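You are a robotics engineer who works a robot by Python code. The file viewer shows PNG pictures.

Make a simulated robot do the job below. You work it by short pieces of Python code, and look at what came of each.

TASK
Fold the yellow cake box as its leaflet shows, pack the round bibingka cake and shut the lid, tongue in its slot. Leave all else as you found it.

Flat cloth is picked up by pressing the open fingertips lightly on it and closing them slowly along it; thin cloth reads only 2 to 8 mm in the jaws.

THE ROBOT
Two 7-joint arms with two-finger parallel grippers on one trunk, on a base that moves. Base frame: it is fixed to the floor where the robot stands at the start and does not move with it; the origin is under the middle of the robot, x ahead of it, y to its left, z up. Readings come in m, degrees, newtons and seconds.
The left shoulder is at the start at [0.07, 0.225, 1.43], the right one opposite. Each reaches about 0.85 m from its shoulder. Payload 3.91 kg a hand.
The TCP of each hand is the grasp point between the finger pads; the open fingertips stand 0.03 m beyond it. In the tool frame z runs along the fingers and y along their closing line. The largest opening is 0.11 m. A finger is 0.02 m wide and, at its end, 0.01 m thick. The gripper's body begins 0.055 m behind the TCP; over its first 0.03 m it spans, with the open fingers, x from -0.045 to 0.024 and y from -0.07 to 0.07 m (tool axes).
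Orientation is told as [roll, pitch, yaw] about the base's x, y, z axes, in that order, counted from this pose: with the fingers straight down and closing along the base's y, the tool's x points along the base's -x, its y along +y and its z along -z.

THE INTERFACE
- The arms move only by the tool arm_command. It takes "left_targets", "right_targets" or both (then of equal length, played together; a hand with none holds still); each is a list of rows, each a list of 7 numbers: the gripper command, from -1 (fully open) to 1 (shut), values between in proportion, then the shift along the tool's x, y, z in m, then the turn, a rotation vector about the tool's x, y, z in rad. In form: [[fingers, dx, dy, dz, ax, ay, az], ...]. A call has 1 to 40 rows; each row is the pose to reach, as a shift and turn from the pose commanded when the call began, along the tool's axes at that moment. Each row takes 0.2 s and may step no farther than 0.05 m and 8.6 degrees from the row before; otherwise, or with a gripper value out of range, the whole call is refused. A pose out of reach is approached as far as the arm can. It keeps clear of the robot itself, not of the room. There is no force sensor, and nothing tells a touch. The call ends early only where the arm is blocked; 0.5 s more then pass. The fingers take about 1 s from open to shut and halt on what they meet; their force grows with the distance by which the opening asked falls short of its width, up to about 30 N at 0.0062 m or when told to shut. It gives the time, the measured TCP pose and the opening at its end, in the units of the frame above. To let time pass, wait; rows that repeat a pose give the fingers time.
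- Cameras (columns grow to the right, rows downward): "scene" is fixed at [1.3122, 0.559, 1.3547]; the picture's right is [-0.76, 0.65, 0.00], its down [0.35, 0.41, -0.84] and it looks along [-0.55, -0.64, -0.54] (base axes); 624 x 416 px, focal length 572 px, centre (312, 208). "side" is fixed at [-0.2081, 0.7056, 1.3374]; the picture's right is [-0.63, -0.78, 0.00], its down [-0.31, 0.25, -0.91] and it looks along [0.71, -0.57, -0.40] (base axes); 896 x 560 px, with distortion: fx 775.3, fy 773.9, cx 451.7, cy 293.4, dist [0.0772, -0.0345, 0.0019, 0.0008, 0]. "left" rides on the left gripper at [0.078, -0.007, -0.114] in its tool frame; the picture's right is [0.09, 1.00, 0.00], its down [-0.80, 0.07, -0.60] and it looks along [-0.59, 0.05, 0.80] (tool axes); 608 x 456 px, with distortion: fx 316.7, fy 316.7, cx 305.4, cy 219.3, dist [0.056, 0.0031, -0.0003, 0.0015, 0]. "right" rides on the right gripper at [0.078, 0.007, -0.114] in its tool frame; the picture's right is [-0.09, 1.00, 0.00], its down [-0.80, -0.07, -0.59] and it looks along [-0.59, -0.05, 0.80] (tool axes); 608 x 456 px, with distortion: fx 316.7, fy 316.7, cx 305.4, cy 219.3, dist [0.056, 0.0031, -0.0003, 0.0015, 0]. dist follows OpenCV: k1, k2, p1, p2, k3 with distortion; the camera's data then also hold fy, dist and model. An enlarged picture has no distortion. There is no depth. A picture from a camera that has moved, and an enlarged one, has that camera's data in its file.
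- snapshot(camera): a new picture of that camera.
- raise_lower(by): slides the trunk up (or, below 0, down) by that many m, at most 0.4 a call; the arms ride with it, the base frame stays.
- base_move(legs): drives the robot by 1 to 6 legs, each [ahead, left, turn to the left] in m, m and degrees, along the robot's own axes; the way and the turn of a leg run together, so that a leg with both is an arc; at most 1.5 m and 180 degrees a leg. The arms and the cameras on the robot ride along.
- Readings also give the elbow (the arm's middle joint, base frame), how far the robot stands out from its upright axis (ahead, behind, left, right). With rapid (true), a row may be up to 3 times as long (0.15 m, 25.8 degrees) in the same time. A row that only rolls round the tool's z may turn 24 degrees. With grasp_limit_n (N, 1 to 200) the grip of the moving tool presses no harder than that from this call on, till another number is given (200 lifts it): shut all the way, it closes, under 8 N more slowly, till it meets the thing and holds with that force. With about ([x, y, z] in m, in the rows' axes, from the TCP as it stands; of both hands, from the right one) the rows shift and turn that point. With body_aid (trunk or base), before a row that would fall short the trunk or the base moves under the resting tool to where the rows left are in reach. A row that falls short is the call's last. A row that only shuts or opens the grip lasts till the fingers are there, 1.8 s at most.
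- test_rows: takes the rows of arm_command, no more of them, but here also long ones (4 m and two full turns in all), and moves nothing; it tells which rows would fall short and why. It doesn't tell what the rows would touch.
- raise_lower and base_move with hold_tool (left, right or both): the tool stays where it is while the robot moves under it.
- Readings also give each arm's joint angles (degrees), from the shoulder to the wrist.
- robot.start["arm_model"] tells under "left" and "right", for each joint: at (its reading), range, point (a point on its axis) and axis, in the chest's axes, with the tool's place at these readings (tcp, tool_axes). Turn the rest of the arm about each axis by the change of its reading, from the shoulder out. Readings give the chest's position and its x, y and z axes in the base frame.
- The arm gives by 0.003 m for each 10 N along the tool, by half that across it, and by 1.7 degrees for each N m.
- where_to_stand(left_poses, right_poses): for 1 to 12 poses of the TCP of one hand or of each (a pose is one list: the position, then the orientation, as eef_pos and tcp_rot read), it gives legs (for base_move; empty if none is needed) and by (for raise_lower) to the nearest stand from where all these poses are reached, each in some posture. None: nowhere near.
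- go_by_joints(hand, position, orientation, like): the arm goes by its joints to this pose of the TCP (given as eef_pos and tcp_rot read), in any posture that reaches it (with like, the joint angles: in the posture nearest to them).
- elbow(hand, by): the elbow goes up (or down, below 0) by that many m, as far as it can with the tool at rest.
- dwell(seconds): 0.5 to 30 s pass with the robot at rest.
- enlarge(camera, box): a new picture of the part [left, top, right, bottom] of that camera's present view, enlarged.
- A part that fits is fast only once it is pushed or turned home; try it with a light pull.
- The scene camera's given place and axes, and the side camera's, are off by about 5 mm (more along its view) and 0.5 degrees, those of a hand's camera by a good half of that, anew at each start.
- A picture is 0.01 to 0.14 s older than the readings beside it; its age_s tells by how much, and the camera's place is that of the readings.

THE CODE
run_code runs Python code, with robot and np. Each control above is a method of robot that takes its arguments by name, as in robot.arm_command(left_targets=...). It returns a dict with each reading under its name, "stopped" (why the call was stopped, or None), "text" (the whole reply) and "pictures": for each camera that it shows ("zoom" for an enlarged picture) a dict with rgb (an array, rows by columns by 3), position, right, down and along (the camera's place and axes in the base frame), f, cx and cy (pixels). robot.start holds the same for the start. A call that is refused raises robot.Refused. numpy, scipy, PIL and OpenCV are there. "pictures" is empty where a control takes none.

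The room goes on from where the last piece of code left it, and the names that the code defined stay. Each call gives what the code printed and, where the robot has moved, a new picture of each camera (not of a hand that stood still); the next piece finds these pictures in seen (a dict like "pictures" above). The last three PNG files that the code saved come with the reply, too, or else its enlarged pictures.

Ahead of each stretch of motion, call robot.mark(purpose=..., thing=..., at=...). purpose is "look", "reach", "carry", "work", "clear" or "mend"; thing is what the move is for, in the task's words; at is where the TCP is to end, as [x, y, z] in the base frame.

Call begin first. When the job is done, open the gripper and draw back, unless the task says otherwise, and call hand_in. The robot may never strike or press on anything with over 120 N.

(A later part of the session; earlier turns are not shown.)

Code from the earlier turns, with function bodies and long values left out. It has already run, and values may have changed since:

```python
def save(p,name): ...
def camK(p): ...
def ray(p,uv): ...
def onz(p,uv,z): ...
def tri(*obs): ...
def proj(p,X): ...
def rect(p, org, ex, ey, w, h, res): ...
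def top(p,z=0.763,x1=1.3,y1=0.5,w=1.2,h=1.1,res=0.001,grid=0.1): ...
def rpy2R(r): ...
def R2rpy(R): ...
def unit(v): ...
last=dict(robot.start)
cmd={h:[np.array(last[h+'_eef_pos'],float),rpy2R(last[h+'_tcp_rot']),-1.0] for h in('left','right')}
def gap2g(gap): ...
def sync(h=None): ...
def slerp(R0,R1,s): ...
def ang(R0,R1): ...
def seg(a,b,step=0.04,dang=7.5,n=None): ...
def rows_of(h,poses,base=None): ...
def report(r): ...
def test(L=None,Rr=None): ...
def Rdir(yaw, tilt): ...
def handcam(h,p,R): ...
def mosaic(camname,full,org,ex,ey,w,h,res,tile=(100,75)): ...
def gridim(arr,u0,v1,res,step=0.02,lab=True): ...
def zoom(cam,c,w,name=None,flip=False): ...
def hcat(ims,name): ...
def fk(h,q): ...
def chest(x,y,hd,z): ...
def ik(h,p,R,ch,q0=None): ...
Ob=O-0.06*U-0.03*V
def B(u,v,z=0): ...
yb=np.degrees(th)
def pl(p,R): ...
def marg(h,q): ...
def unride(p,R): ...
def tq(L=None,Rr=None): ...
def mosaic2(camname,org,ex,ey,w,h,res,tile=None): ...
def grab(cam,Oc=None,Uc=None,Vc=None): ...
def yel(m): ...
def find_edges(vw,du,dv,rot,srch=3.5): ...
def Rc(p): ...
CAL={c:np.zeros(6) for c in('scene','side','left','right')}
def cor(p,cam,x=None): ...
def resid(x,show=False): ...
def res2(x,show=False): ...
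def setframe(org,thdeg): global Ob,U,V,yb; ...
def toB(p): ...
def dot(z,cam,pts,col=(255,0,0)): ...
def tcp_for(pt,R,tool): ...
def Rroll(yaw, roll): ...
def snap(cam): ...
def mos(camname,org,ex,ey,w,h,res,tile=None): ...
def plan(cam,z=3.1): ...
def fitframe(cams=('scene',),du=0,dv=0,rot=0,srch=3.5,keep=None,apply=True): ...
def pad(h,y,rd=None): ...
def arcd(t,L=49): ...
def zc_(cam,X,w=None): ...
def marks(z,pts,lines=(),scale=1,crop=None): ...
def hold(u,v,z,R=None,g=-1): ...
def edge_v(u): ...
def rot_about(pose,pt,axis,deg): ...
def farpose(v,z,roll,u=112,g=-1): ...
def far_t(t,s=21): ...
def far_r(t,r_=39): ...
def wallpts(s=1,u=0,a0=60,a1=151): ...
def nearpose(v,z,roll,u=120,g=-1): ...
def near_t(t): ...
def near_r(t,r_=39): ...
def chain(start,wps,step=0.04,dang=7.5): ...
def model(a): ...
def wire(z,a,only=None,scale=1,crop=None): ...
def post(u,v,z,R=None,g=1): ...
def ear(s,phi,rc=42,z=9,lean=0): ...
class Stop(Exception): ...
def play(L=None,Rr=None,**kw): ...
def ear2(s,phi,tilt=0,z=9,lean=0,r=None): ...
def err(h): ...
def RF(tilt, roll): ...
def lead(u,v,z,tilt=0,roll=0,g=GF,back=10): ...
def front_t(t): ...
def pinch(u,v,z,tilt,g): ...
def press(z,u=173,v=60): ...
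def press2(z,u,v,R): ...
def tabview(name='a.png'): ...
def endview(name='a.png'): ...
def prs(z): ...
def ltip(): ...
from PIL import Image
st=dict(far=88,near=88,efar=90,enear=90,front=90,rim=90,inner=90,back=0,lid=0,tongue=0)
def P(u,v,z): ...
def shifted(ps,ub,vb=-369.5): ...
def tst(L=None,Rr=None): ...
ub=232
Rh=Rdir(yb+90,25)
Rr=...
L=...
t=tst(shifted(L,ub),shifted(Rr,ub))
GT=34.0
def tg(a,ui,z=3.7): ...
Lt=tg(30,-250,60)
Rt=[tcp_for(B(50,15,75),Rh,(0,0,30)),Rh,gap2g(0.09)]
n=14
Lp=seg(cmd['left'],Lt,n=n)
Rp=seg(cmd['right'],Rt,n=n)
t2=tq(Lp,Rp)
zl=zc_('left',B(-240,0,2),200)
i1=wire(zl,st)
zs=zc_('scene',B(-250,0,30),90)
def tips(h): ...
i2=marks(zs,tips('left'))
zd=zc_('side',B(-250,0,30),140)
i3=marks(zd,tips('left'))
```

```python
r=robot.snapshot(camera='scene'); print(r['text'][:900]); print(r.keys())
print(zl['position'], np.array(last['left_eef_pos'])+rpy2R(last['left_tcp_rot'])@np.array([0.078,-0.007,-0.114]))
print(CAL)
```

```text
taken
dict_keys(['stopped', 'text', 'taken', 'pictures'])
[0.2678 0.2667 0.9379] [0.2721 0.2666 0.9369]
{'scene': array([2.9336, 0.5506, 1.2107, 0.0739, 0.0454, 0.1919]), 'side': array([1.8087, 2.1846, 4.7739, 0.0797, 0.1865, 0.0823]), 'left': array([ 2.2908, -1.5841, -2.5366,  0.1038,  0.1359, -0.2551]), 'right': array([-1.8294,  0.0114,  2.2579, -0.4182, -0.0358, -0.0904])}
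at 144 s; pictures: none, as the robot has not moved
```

```python
def hr(u,v,z,g=0.09): return [tcp_for(B(u,v,z),Rh,(10,0,30)),Rh,gap2g(g)]
Lp=chain(cmd['left'],[tg(38,-247,24)+[4],tg(38,-232,11)+[2],tg(38,-225,5.5)+[2]])
Rp=chain(cmd['right'],[hr(56,15,25)+[3],hr(56,15,6)+[2],hr(56,15,-3.5)+[3]])
print(tq(Lp,Rp))
robot.mark(purpose='reach',thing='tongue of the cake box',at=list(Lp[-1][0]))
play(Lp,Rp)
zl=zc_('left',B(-235,0,2),200); i1=wire(zl,st); i1=marks(dict(zl,rgb=i1),tips('left'))
zs=zc_('scene',B(-235,0,5),70); i2=marks(dict(zs,rgb=wire(zs,st)),tips('left'))
hcat([i1,i2],'a.png')
```

```text
every row is in reach
t 146.3 stopped None
left [0.3685 0.2219 0.7788] [-38.0, 0.0, 20.7] gap 0.0332 err mm [-1.5 -1.1  0.1] deg 0.1 [49.1, 45.8, -98.9, 18.7, -67.3, 59.1, 59.4]
right [ 0.4971 -0.0663  0.793 ] [-0.1, -25.0, 110.7] gap 0.0894 err mm [0.7 1.3 5.1] deg 0.2 [53.7, 0.9, -96.9, 66.3, -43.9, -16.7, 53.4]
at 146 s; pictures: scene, right, left, side, a.png
```

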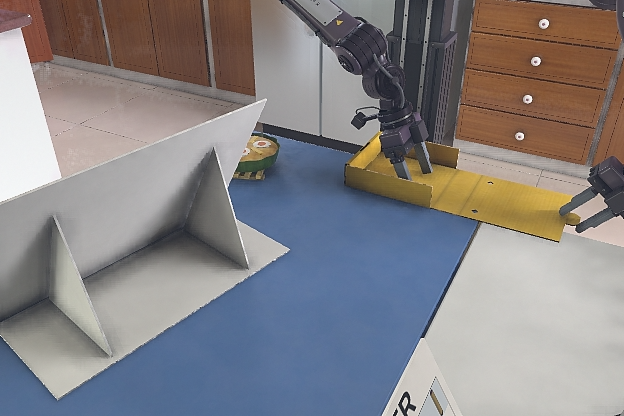

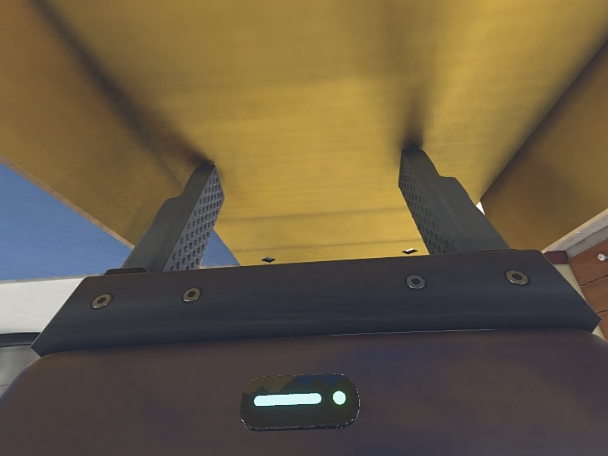

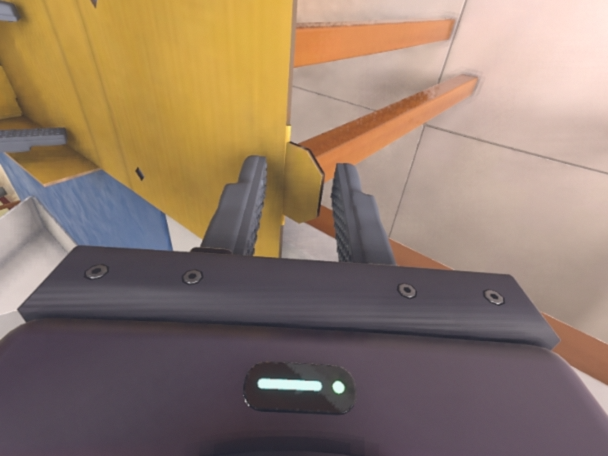

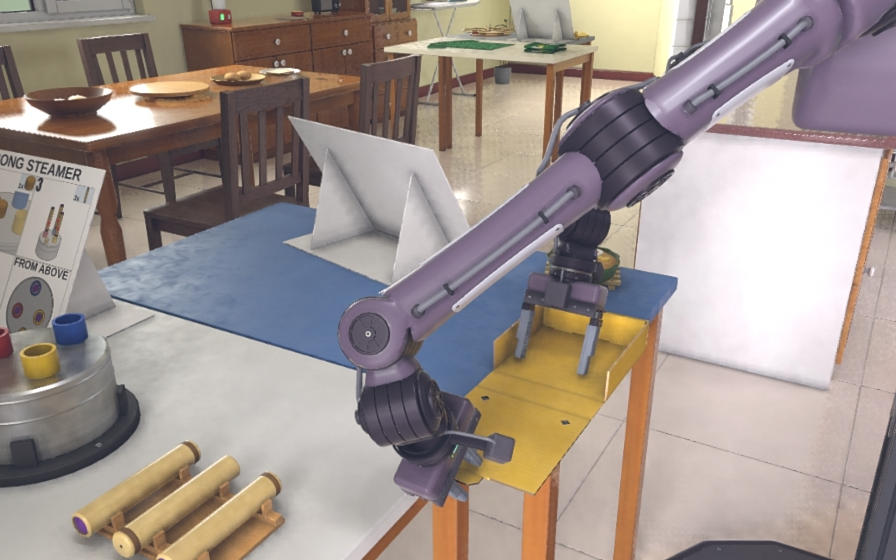

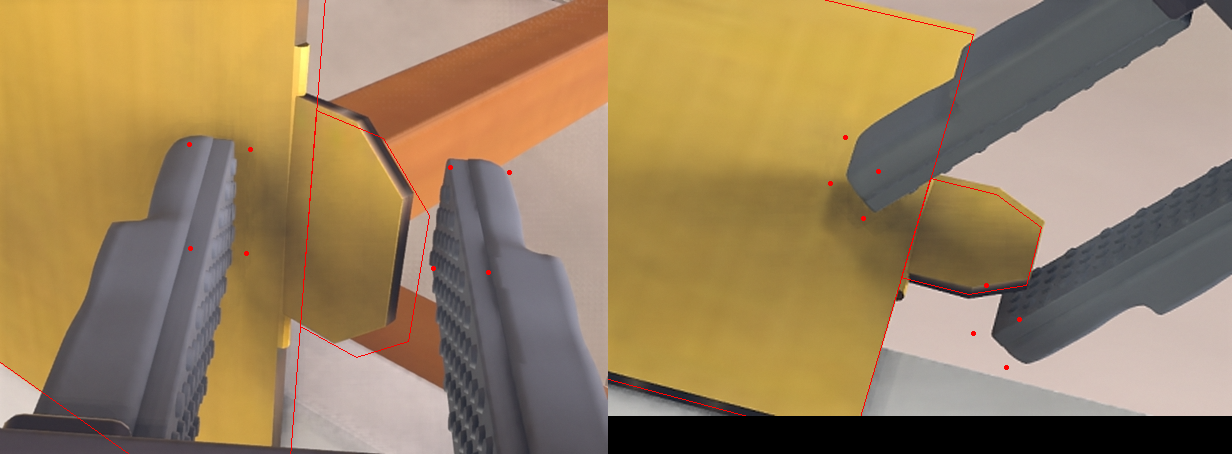

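```python
DU=2.0; DZ=-0.7; G=33.5
def key(a,th):
    ar,tr=np.radians(a),np.radians(th); x=ar+tr
    zl_=3.7
    zi=zl_ if a>=0 else zl_+10*np.sin(-ar)      # height of inner pad corner
    if th+a<=90:
        d=23*np.cos(x)+1.5*np.sin(x)
        ui=-235+(G-d-(zi-1.5)*np.sin(ar))/np.cos(ar)
    else:
        zo=zi-G*np.sin(ar); ph=tr-np.pi/2
        rr=(zo-1.5-1.5*np.sin(ph))/np.cos(ph)
        uo=-235+rr*np.sin(ph)-1.5*np.cos(ph)
        ui=uo+G*np.cos(ar)
    return ui
ks=[(35,0),(29,13),(22,27),(15,42),(8,58),(1,76),(-6,94),(-12,106),(-15,118),(-16,127),(-16,133)]
Lp=[]
for a,th in ks:
    ui=key(a,th); print(a,th,round(ui,1)); Lp.append(tg(a,ui+DU,3.7+DZ))
print(tq(Lp,None))
robot.mark(purpose='work',thing='tongue of the cake box',at=list(Lp[-1][0]))
play(Lp,None)
st['tongue']=130
zl=zc_('left',B(-228,0,8),160); i1=wire(zl,st)
zs=zc_('scene',B(-228,0,8),50); i2=wire(zs,st)
zd=zc_('side',B(-228,0,8),90); i3=wire(zd,st)
hcat([i1,i2],'a.png'); hcat([i3],'b.png')
```

```text
35 0 -219.7
29 13 -218.6
22 27 -217.3
15 42 -215.2
8 58 -212.3
1 76 -208.2
-6 94 -203.3
-12 106 -200.6
-15 118 -197.2
-16 127 -194.0
-16 133 -191.6
every row is in reach
t 149.3 stopped None
left [0.3889 0.167  0.8003] [16.2, -0.2, 20.8] gap 0.0339 err mm [-2.1 -0.6  1. ] deg 0.3 [30.6, 63.7, -62.1, 90.1, -65.6, -38.4, 105.3]
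right [ 0.497  -0.0662  0.793 ] [-0.1, -25.0, 110.7] gap 0.0894 err mm [0.6 1.4 5.1] deg 0.2 [53.8, 0.9, -96.8, 66.3, -44.1, -16.7, 53.5]
at 150 s; pictures: scene, left, side, a.png, b.png
```

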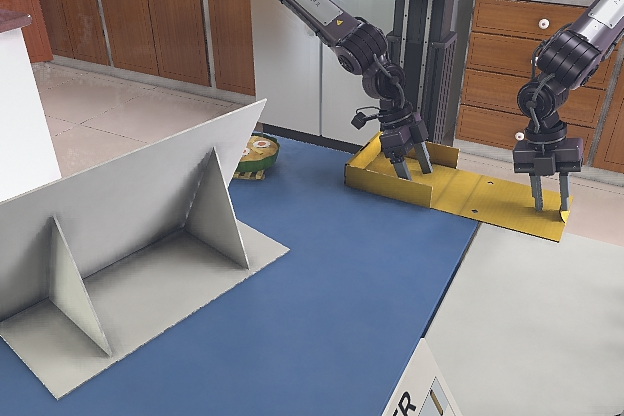

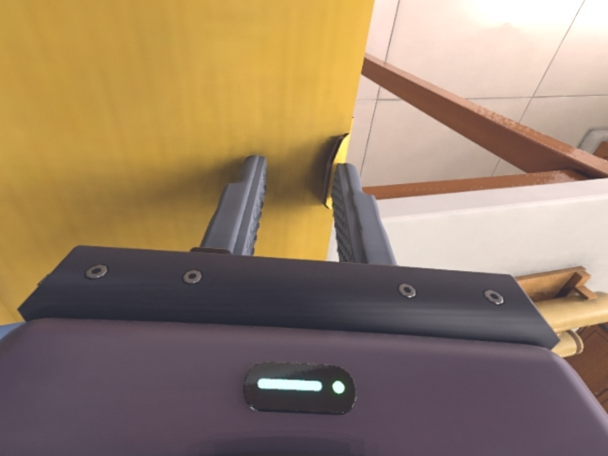

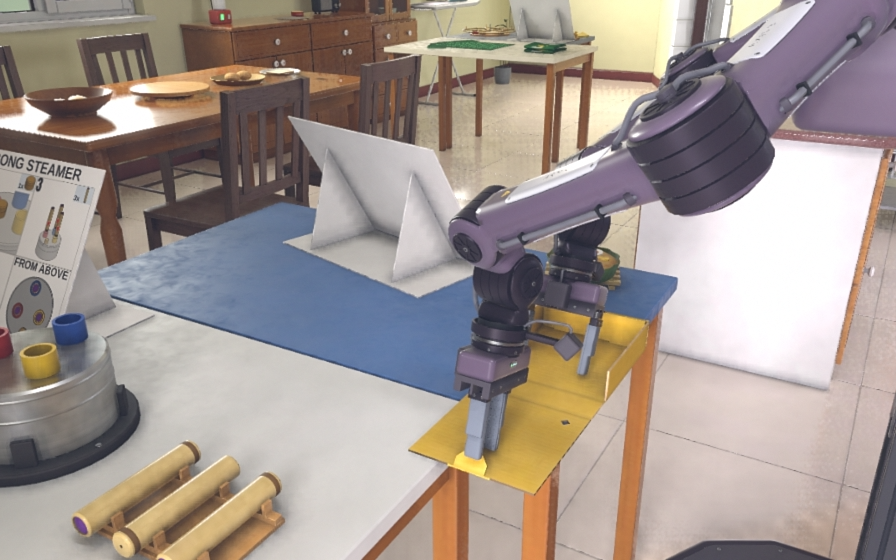

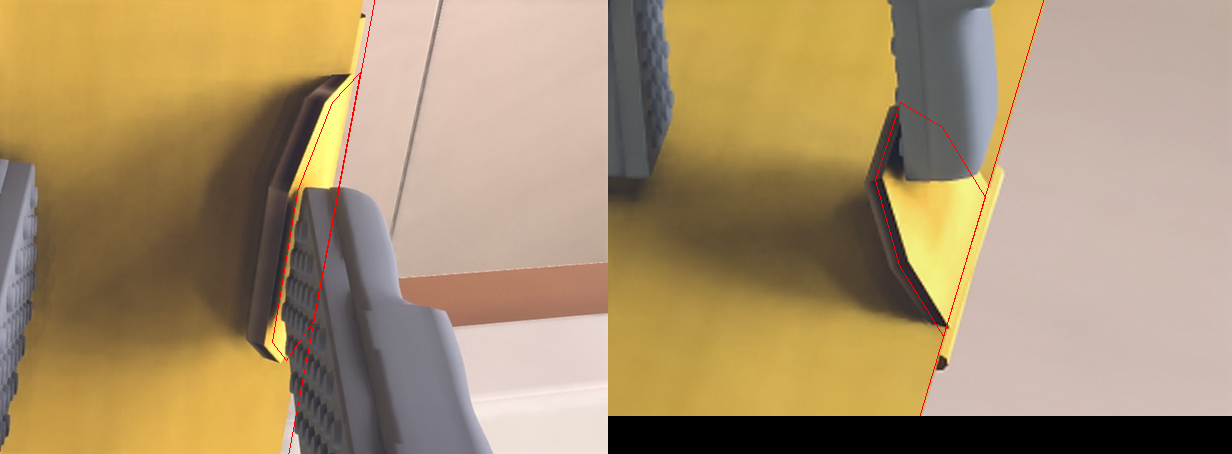

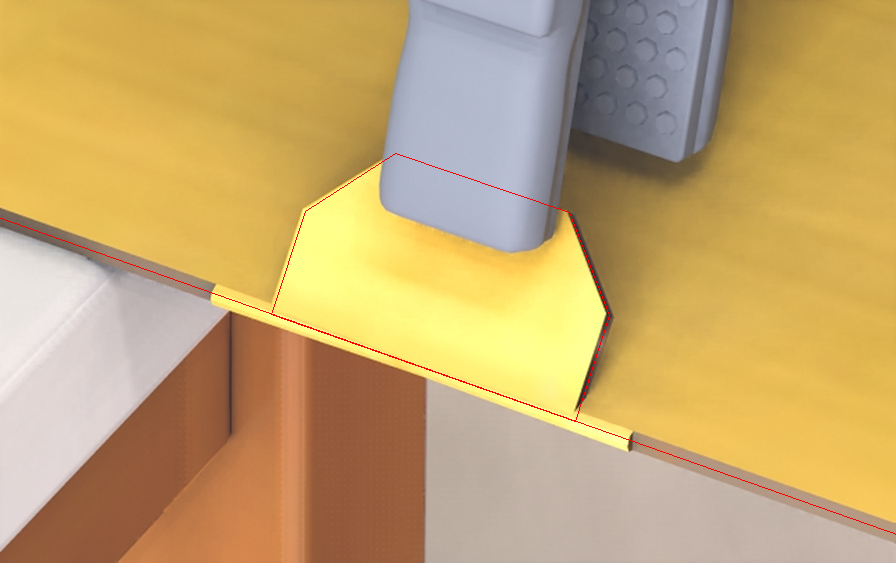

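```python
Lp=[tg(-14,-198,4),tg(-11,-206,5.5),tg(-8,-211,12),tg(-4,-211,34)]
robot.mark(purpose='clear',thing='tongue of the cake box',at=list(Lp[-1][0]))
play(Lp,None)
st['tongue']=85
zl=zc_('left',B(-235,0,12),120); i1=wire(zl,st)
zs=zc_('scene',B(-235,0,12),50); i2=wire(zs,st)
zd=zc_('side',B(-235,0,12),90); i3=wire(zd,st)
hcat([i1,i2],'a.png'); hcat([i3],'b.png')
```

```text
t 151.1 stopped None
left [0.38   0.1906 0.8265] [4.1, 0.0, 20.7] gap 0.0336 err mm [-1.  -3.4  0.7] deg 0.1 [29.2, 72.2, -57.9, 89.9, -62.9, -19.7, 97.7]
right [ 0.497  -0.0662  0.793 ] [-0.1, -25.0, 110.7] gap 0.0894 err mm [0.6 1.4 5.1] deg 0.2 [53.8, 0.8, -96.8, 66.3, -44.1, -16.7, 53.5]
at 151 s; pictures: scene, left, side, a.png, b.png
```

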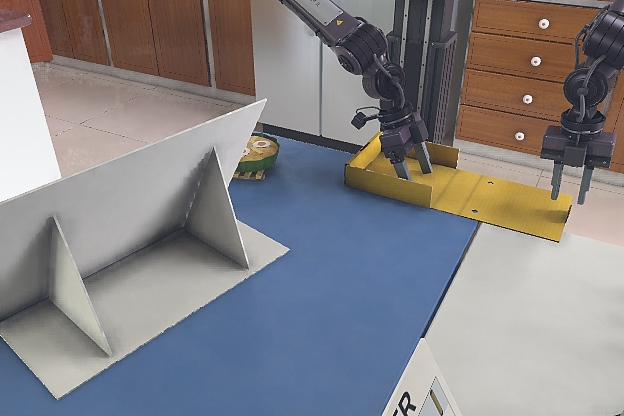

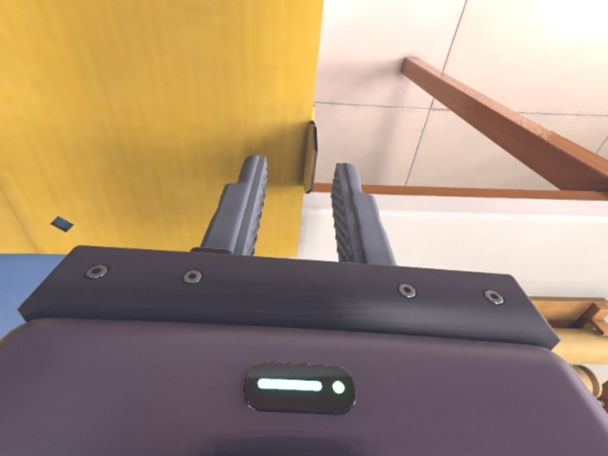

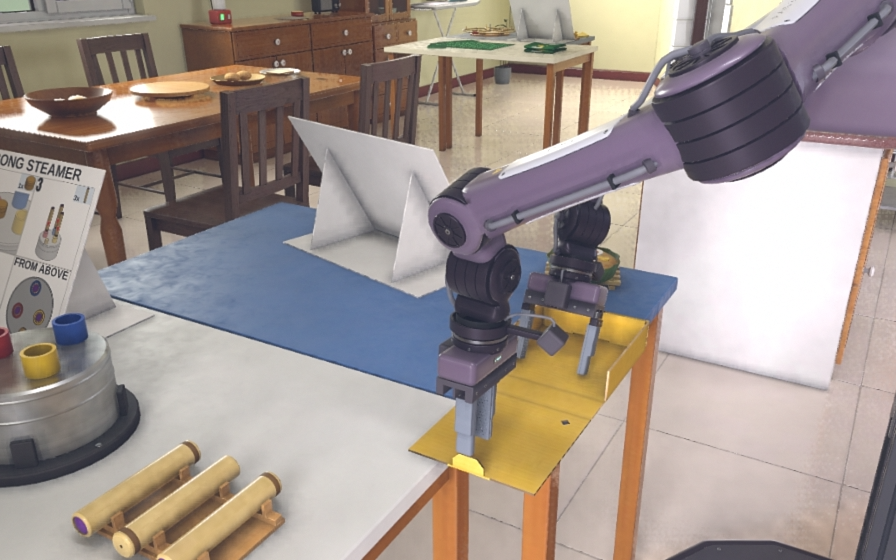

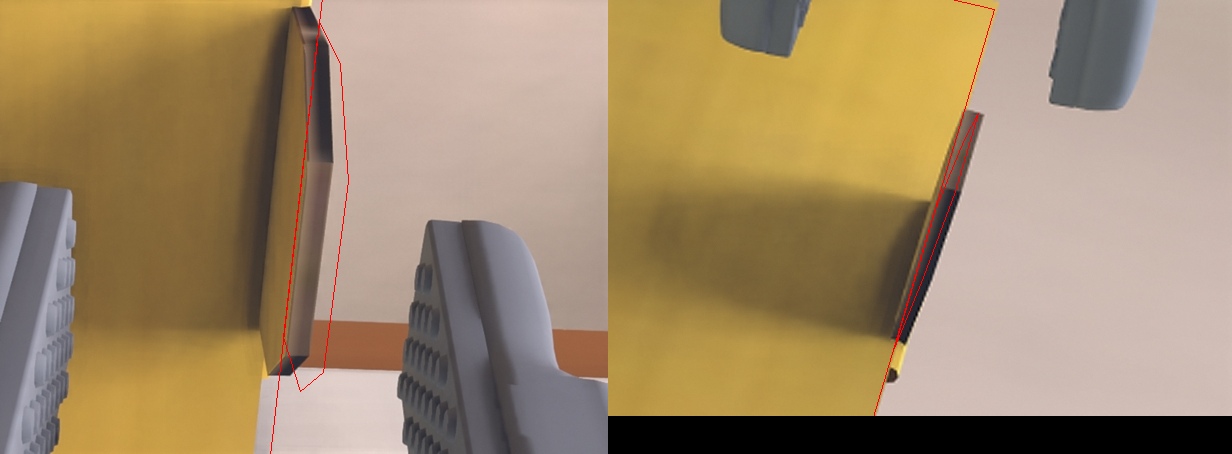

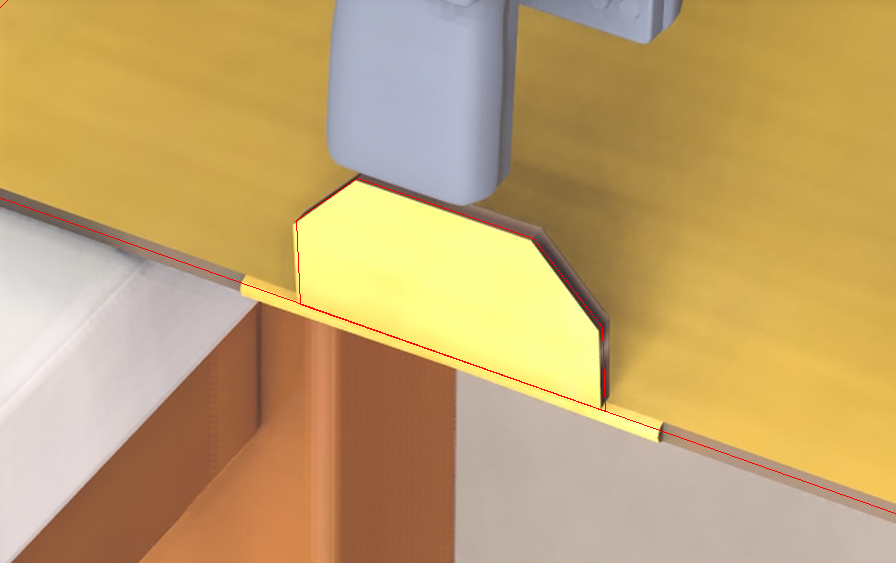

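```python
ims=[]
for h in('left','right'):
    c=np.mean(tips(h),0)
    for cam,w in(('scene',70),('side',110)):
        z=zc_(cam,c,w); ims.append(marks(z,tips(h)))
hcat(ims[:2],'a.png'); hcat(ims[2:],'b.png')
zr=snap('right'); hcat([wire(zr,st,scale=2)],'c.png')
```

```text
at 151 s; pictures: a.png, b.png, c.png
```

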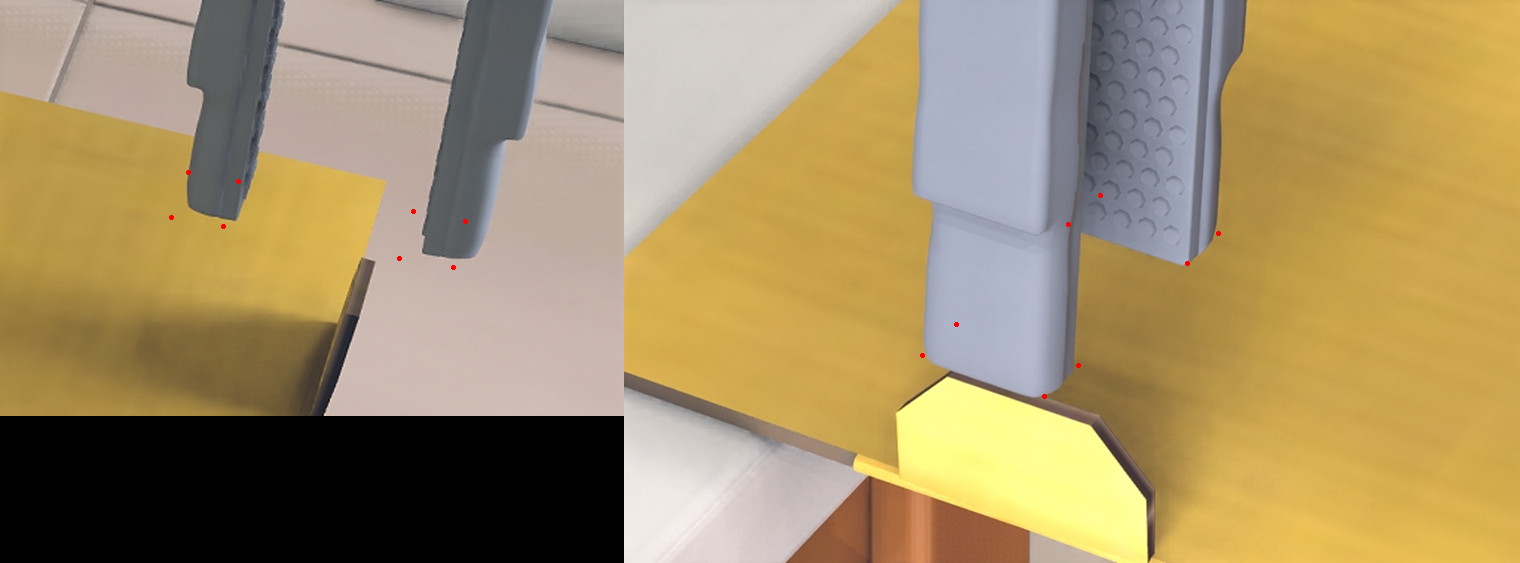

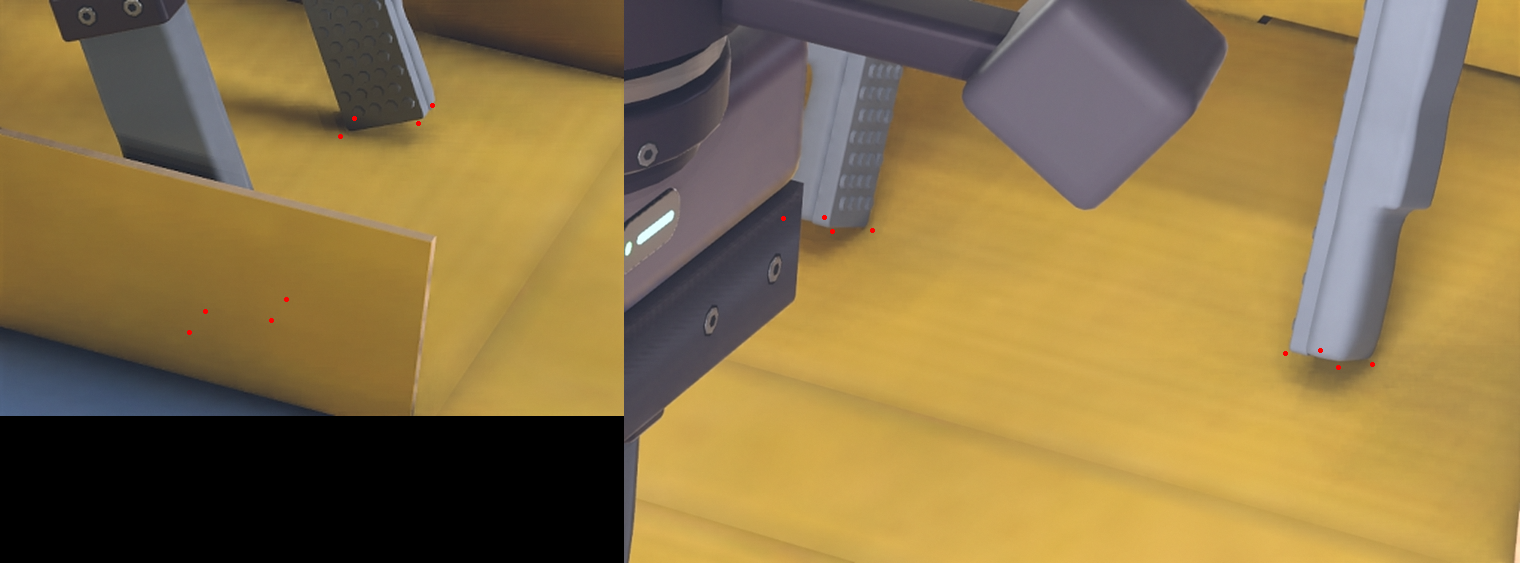

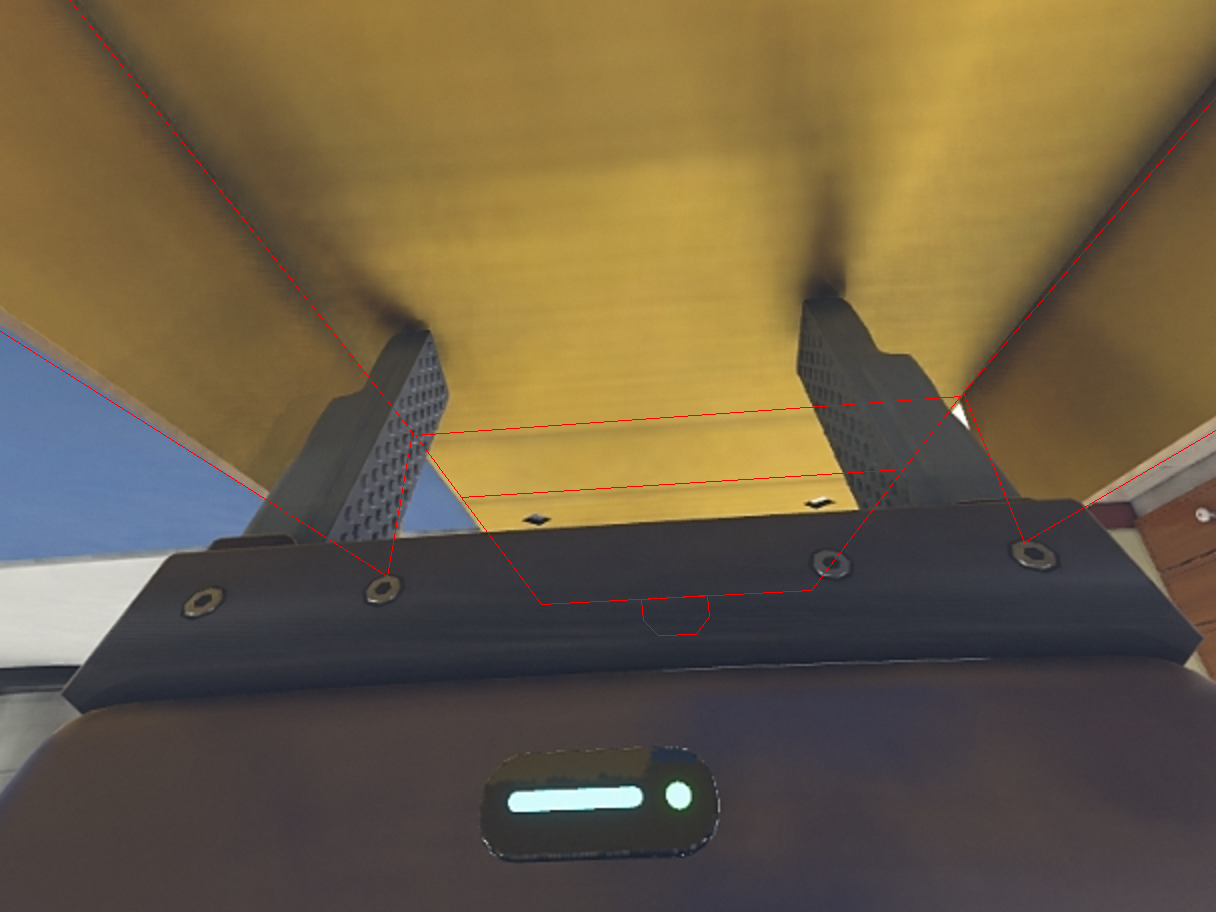

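```python
R45=Rdir(yb,45)
def lf(u,v,z,t=45,g=1.0):
    R=Rdir(yb,t); return [tcp_for(B(u,v,z),R,(-10,-10,30)),R,g]
def arc(th,r=70,vt=-71):
    t=np.radians(th); u=-2-r*np.cos(t)-1.5*np.sin(t); z=1.5+r*np.sin(t)-1.5*np.cos(t)
    return lf(u+1.0,vt,z-(vt+86.3))
Lp=chain(cmd['left'],[lf(-165,-55,36,16,0.7)+[3],lf(-115,-98,22,32)+[3],lf(-85,-101,-6,43)+[2],lf(-75,-90,-19,45)+[1],lf(-72,-71,-20,45)+[2]])
Lp+=[arc(t) for t in(0,7,15,24,33,42,51,60,69,77,84,89,92.5)]
print(len(Lp),tq(Lp,None))
robot.mark(purpose='work',thing='back wall of the cake box',at=list(Lp[-1][0]))
play(Lp,None)
st.update(back=90,lid=8,tongue=86)
z1=zc_('scene',B(20,0,110),260); z2=zc_('side',B(20,0,110),380)
hcat([wire(z1,st),wire(z2,st)],'a.png')
```

```text
24 every row is in reach
t 156.1 stopped None
left [ 0.3613 -0.0415  0.8324] [0.3, -45.2, 20.7] gap 0.0 err mm [-3.7  2.1  2.1] deg 0.3 [-5.5, 65.2, -82.6, 120.5, 56.9, -34.3, 43.3]
right [ 0.497  -0.0661  0.793 ] [-0.1, -25.0, 110.7] gap 0.0894 err mm [0.6 1.5 5.1] deg 0.2 [53.8, 0.7, -96.8, 66.0, -44.1, -16.6, 53.4]
at 156 s; pictures: scene, left, side, a.png
```

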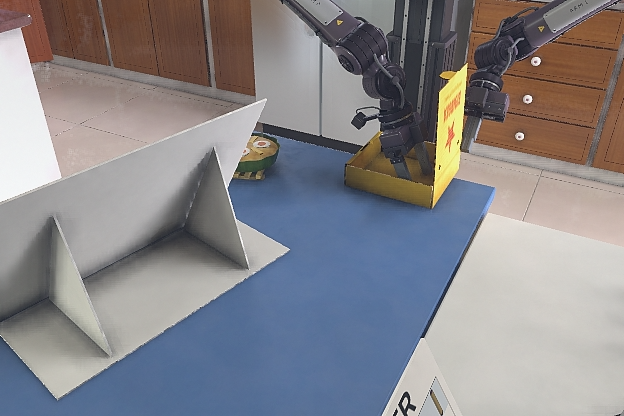

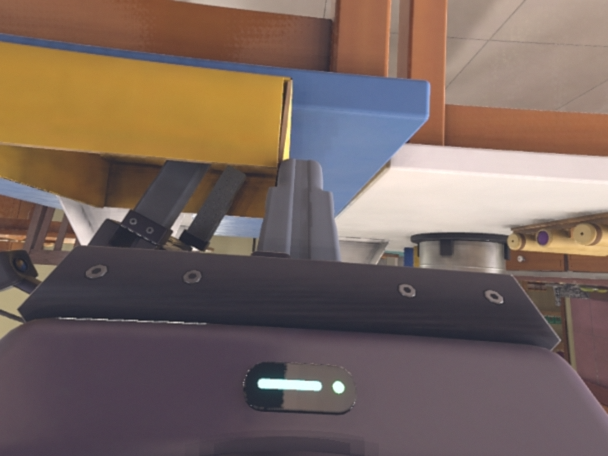

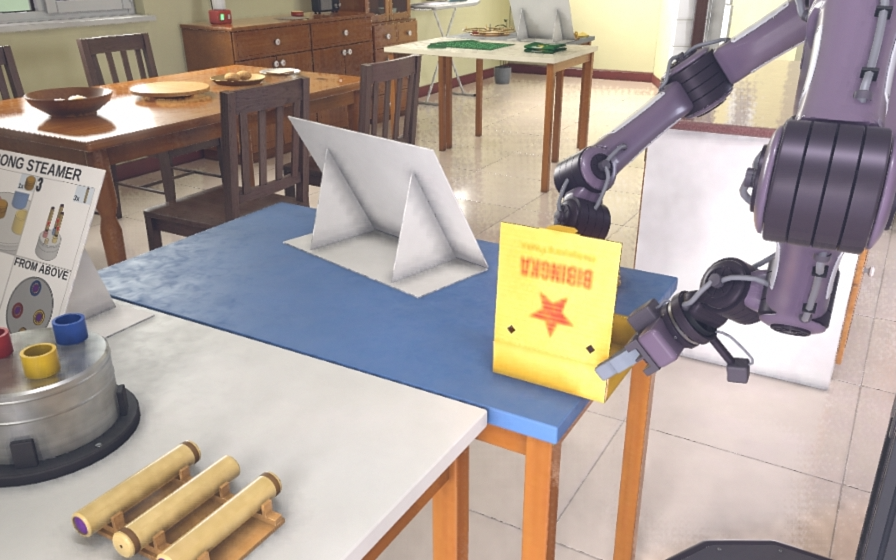

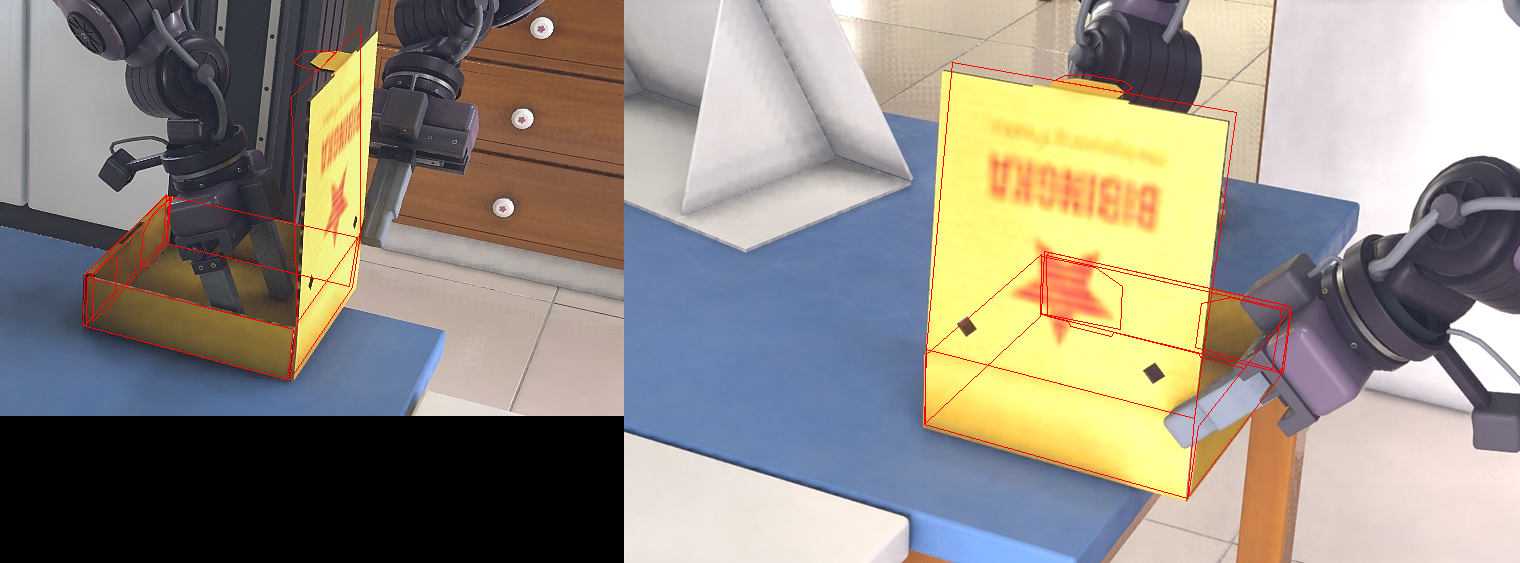

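```python
Lp=[arc(t) for t in(86,77,67,57,48)]
Lp+=chain(Lp[-1],[lf(-54,-100,42,43)+[1]])
Rp=[cmd['right']]*6
robot.mark(purpose='clear',thing='back wall of the cake box',at=list(Lp[-1][0]))
play(Lp,None)
Rp=chain(cmd['right'],[hr(55,15,4)+[1],hr(50,20,7)+[1],hr(49,30,7)+[1],hr(49,118,7)+[5],hr(49,127,7)+[1]])
Lend=[B(-10,-120,130),Rdir(yb-30,25),0.3]
Lp=seg(cmd['left'],Lend,n=len(Rp))
t=tq(Lp,Rp); print(t)
if 'every row' in t:
    robot.mark(purpose='carry',thing='cake box',at=list(Rp[-1][0]))
    play(Lp,Rp)
Ob_old,yb_old=Ob.copy(),yb
setframe(B(0,100,0),yb)
st.update(back=55,lid=0,tongue=86)
z1=zc_('scene',B(20,0,80),260); z2=zc_('side',B(20,0,80),380)
hcat([wire(z1,st),wire(z2,st)],'a.png')
```

```text
t 157.7 stopped None
left [ 0.3175 -0.0041  0.8189] [0.0, -43.3, 20.6] gap 0.0 err mm [-1.5 -1.4  1.8] deg 0.4 [-8.5, 73.3, -83.0, 118.3, 53.3, -27.9, 53.1]
right [ 0.4969 -0.066   0.793 ] [-0.1, -25.0, 110.7] gap 0.0894 err mm [0.5 1.6 5.1] deg 0.2 [53.8, 0.7, -96.8, 66.0, -44.1, -16.5, 53.3]
every row is in reach
t 160.9 stopped None
left [ 0.3452 -0.0506  0.8904] [-0.1, -25.1, -9.3] gap 0.0381 err mm [-0.3 -0.2  0.4] deg 0.2 [6.4, 91.5, -70.4, 138.6, -4.6, -34.4, 65.1]
right [ 0.5991 -0.0219  0.8003] [-0.2, -24.8, 110.6] gap 0.0895 err mm [ 0.5 -0.6  1.9] deg 0.4 [59.3, -14.3, -95.2, 30.5, -47.9, 1.3, 41.3]
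at 161 s; pictures: scene, right, left, side, a.png
```

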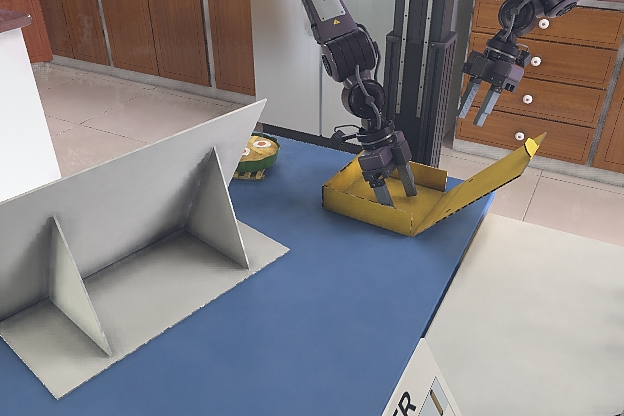

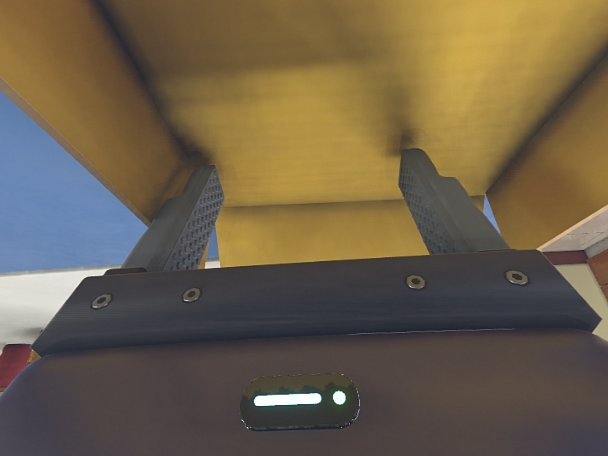

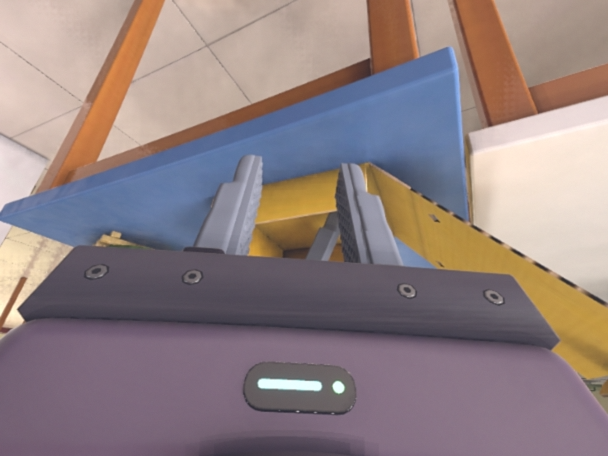

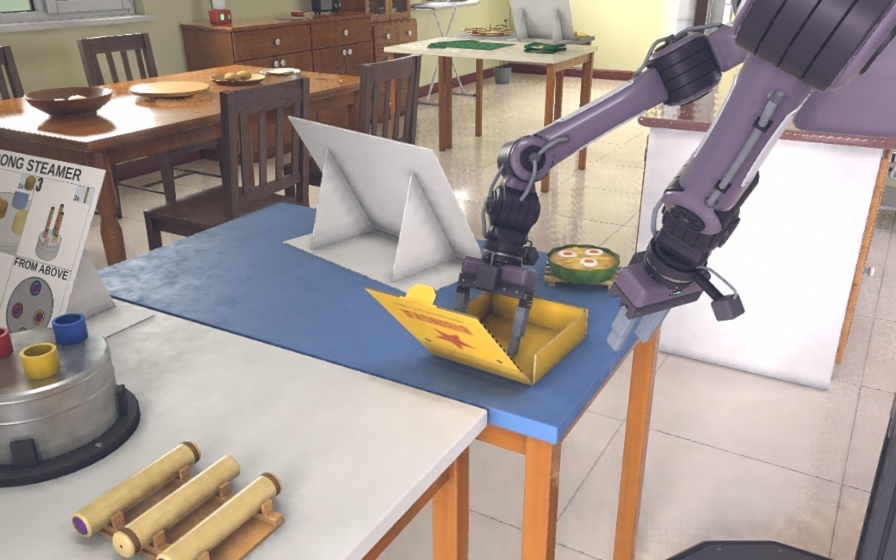

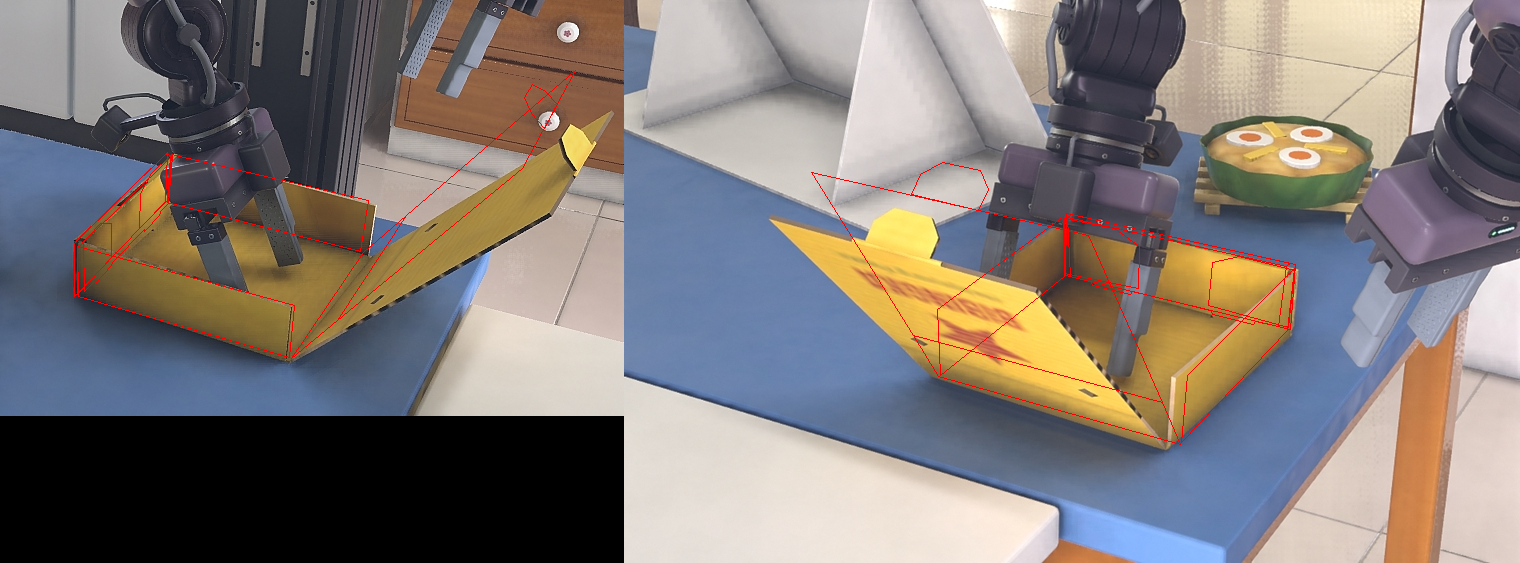

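```python
cc=np.array([0.705,-0.352])
def circ(c,r,z,n=48): return [np.array([c[0]+r*np.cos(a),c[1]+r*np.sin(a),z]) for a in np.linspace(0,2*np.pi,n,endpoint=False)]
zd=zc_('side',np.r_[cc,0.795],110); zs=zc_('scene',np.r_[cc,0.795],100)
pts=circ(cc,0.069,0.81)+circ(cc,0.0625,0.776)
hcat([marks(zd,pts),marks(zs,pts)],'a.png')
zA=zc_('side',B(60,0,30),200); zB=zc_('scene',B(80,0,30),160)
hcat([gridim(zA['rgb']) if False else zA['rgb']],'b.png'); hcat([np.array(Image.fromarray(zB['rgb']).resize((1248,832),Image.LANCZOS))],'c.png')
```

```text
at 161 s; pictures: a.png, b.png, c.png
```

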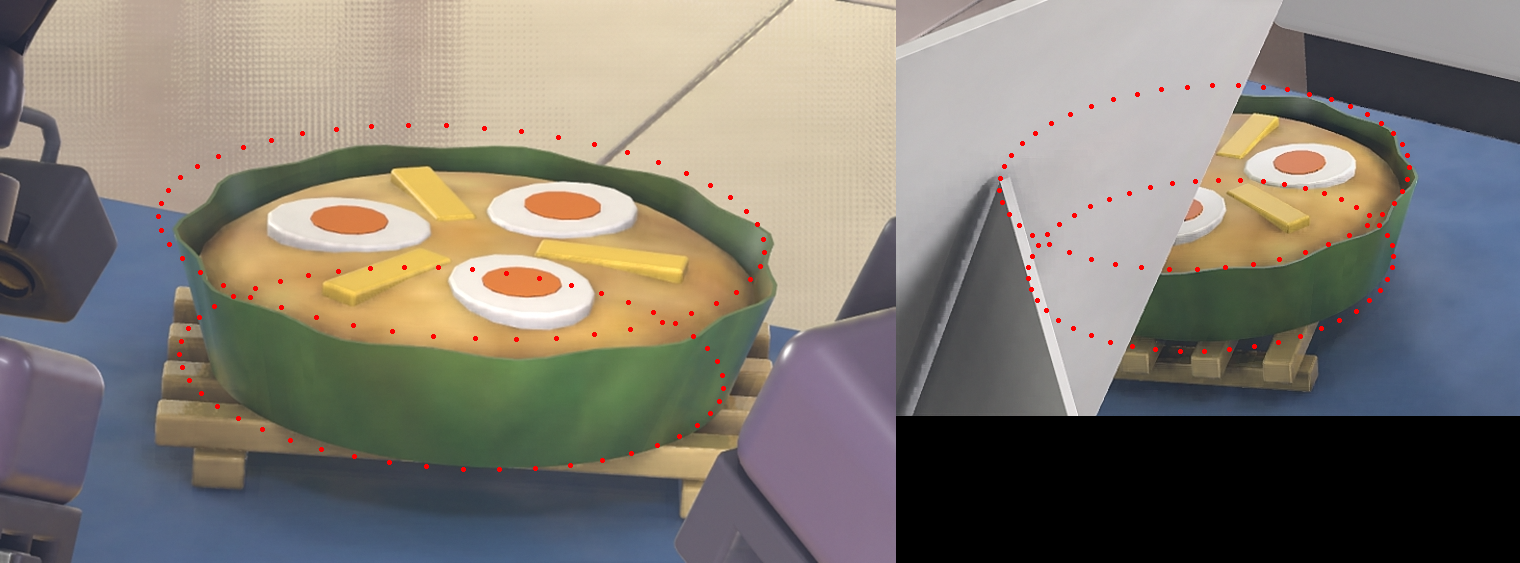

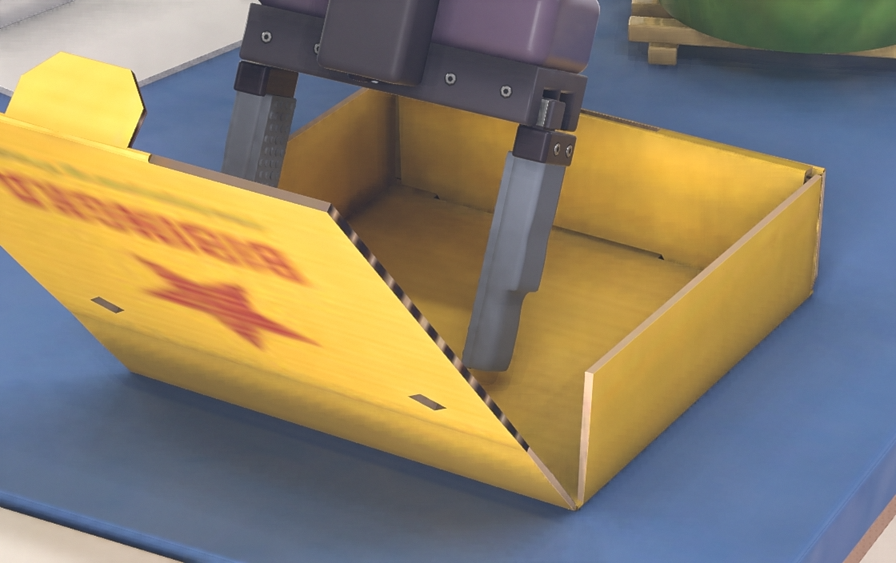

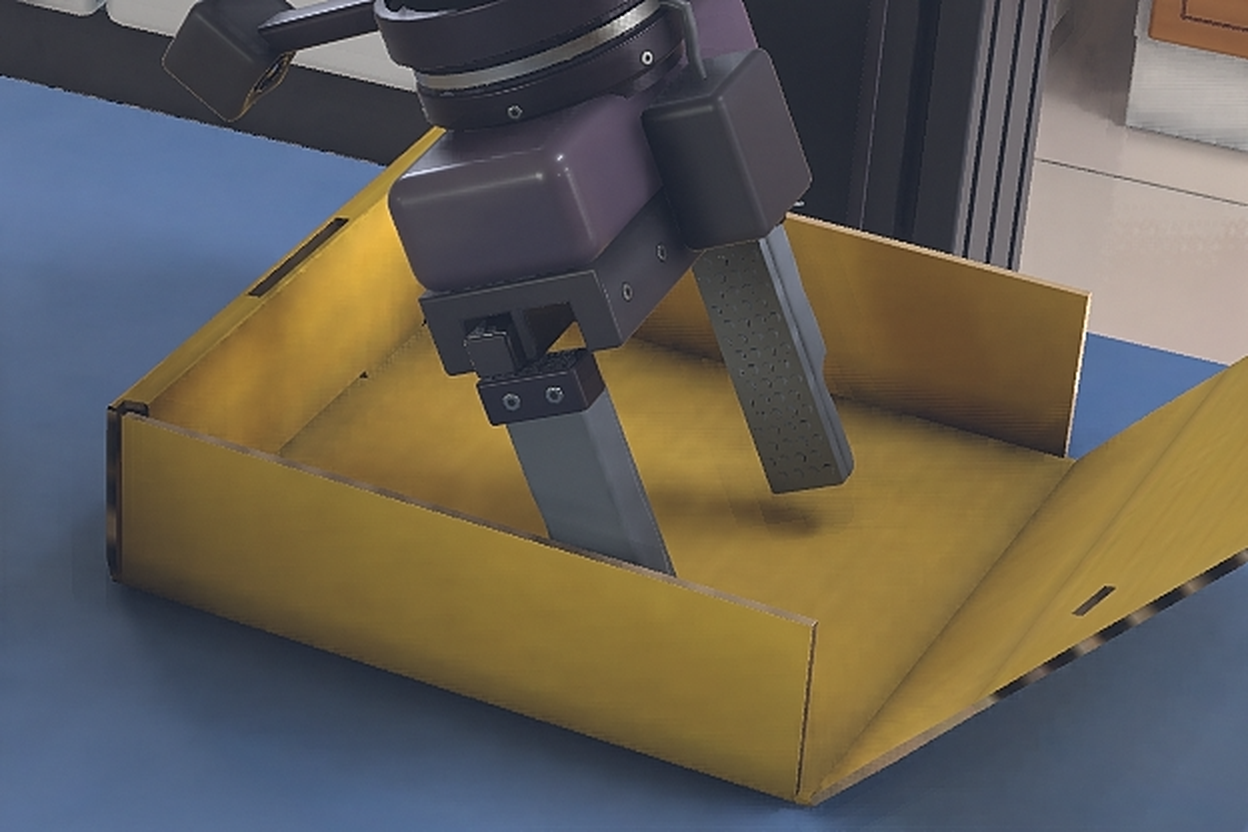

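```python
from scipy.optimize import least_squares
rimS=[(175,235),(220,180),(310,153),(400,146),(500,149),(600,163),(690,184),(772,238),(776,288),(705,322),(600,348),(520,358),(420,347),(300,330),(220,295)]
botS=[(230,410),(300,442),(400,461),(500,467),(600,461),(680,443)]
rimC=[(x-896,y) for x,y in[(1245,96),(1300,96),(1350,112),(1392,130),(1416,180),(1390,215),(1340,243),(1290,259),(1230,270),(1170,272)]]
botC=[(x-896,y) for x,y in[(1140,335),(1200,339),(1260,335),(1320,318),(1370,290)]]
def res(p):
    cx,cy,r1,z1_,r0,z0=p; o=[]
    for z,P_,r,zz in((zd,rimS,r1,z1_),(zs,rimC,r1,z1_),(zd,botS,r0,z0),(zs,botC,r0,z0)):
        for px in P_:
            X=onz(z,px,zz); o.append((np.hypot(X[0]-cx,X[1]-cy)-r)*1000)
    return o
s_=least_squares(res,[0.705,-0.352,0.069,0.81,0.0625,0.776]); print(s_.x,np.std(s_.fun)); CK=s_.x
# box
pk=[(zA,(590,373),(0,-88,49)),(zA,(579,507),(-1,-86.5,1.5)),(zA,(818,176),(176,-87,49)),(zA,(133,372),(-2.5,86.3,1)),
    (zB,(407.5,311),(0,88,49)),(zB,(400,399),(0,86.5,1.5)),(zB,(62.5,207.5),(176,87,49)),(zB,(544,146),(0,-88,49)),(zB,(534,228.5),(0,-85,3))]
def fitpk(pk):
    def rb(p):
        a=np.radians(p[2]); o=[]
        for z,px,(u,v,w) in pk:
            X=B(p[0]+u*np.cos(a)-v*np.sin(a),p[1]+u*np.sin(a)+v*np.cos(a),w)
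            o+=list(np.array(proj(z,X)).ravel()[:2]-np.array(px))
        return o
    s=least_squares(rb,[0,0,0]); print('fit',s.x,np.round(s.fun,1)); return s.x
x=fitpk(pk); setframe(B(x[0],x[1],0),yb+x[2]); print(Ob,yb)
print('cake in box frame',toB(np.array([CK[0],CK[1],CK[3]])))
st.update(back=44,lid=0)
hcat([wire(zA,st),wire(zB,st)],'a.png')
pts=circ(CK[:2],CK[2],CK[3])+circ(CK[:2],CK[4],CK[5])
hcat([marks(zd,pts),marks(zs,pts)],'b.png')
```

```text
[ 0.701  -0.3527  0.0677  0.8067  0.0596  0.7763] 1.7000145770843678
fit [-3.8438  4.61   -2.8531] [ 1.7  2.1  0.6 -1.6 -0.2  0.7  0.2 -2.2 -0.1  3.1 -1.   0.7  2.   0.8  1.6  1.4 -1.9  0.3]
[0.5576 0.0236 0.76  ] 17.940675325024447
cake in box frame [402.1  20.5  46.7]
at 161 s; pictures: a.png, b.png
```

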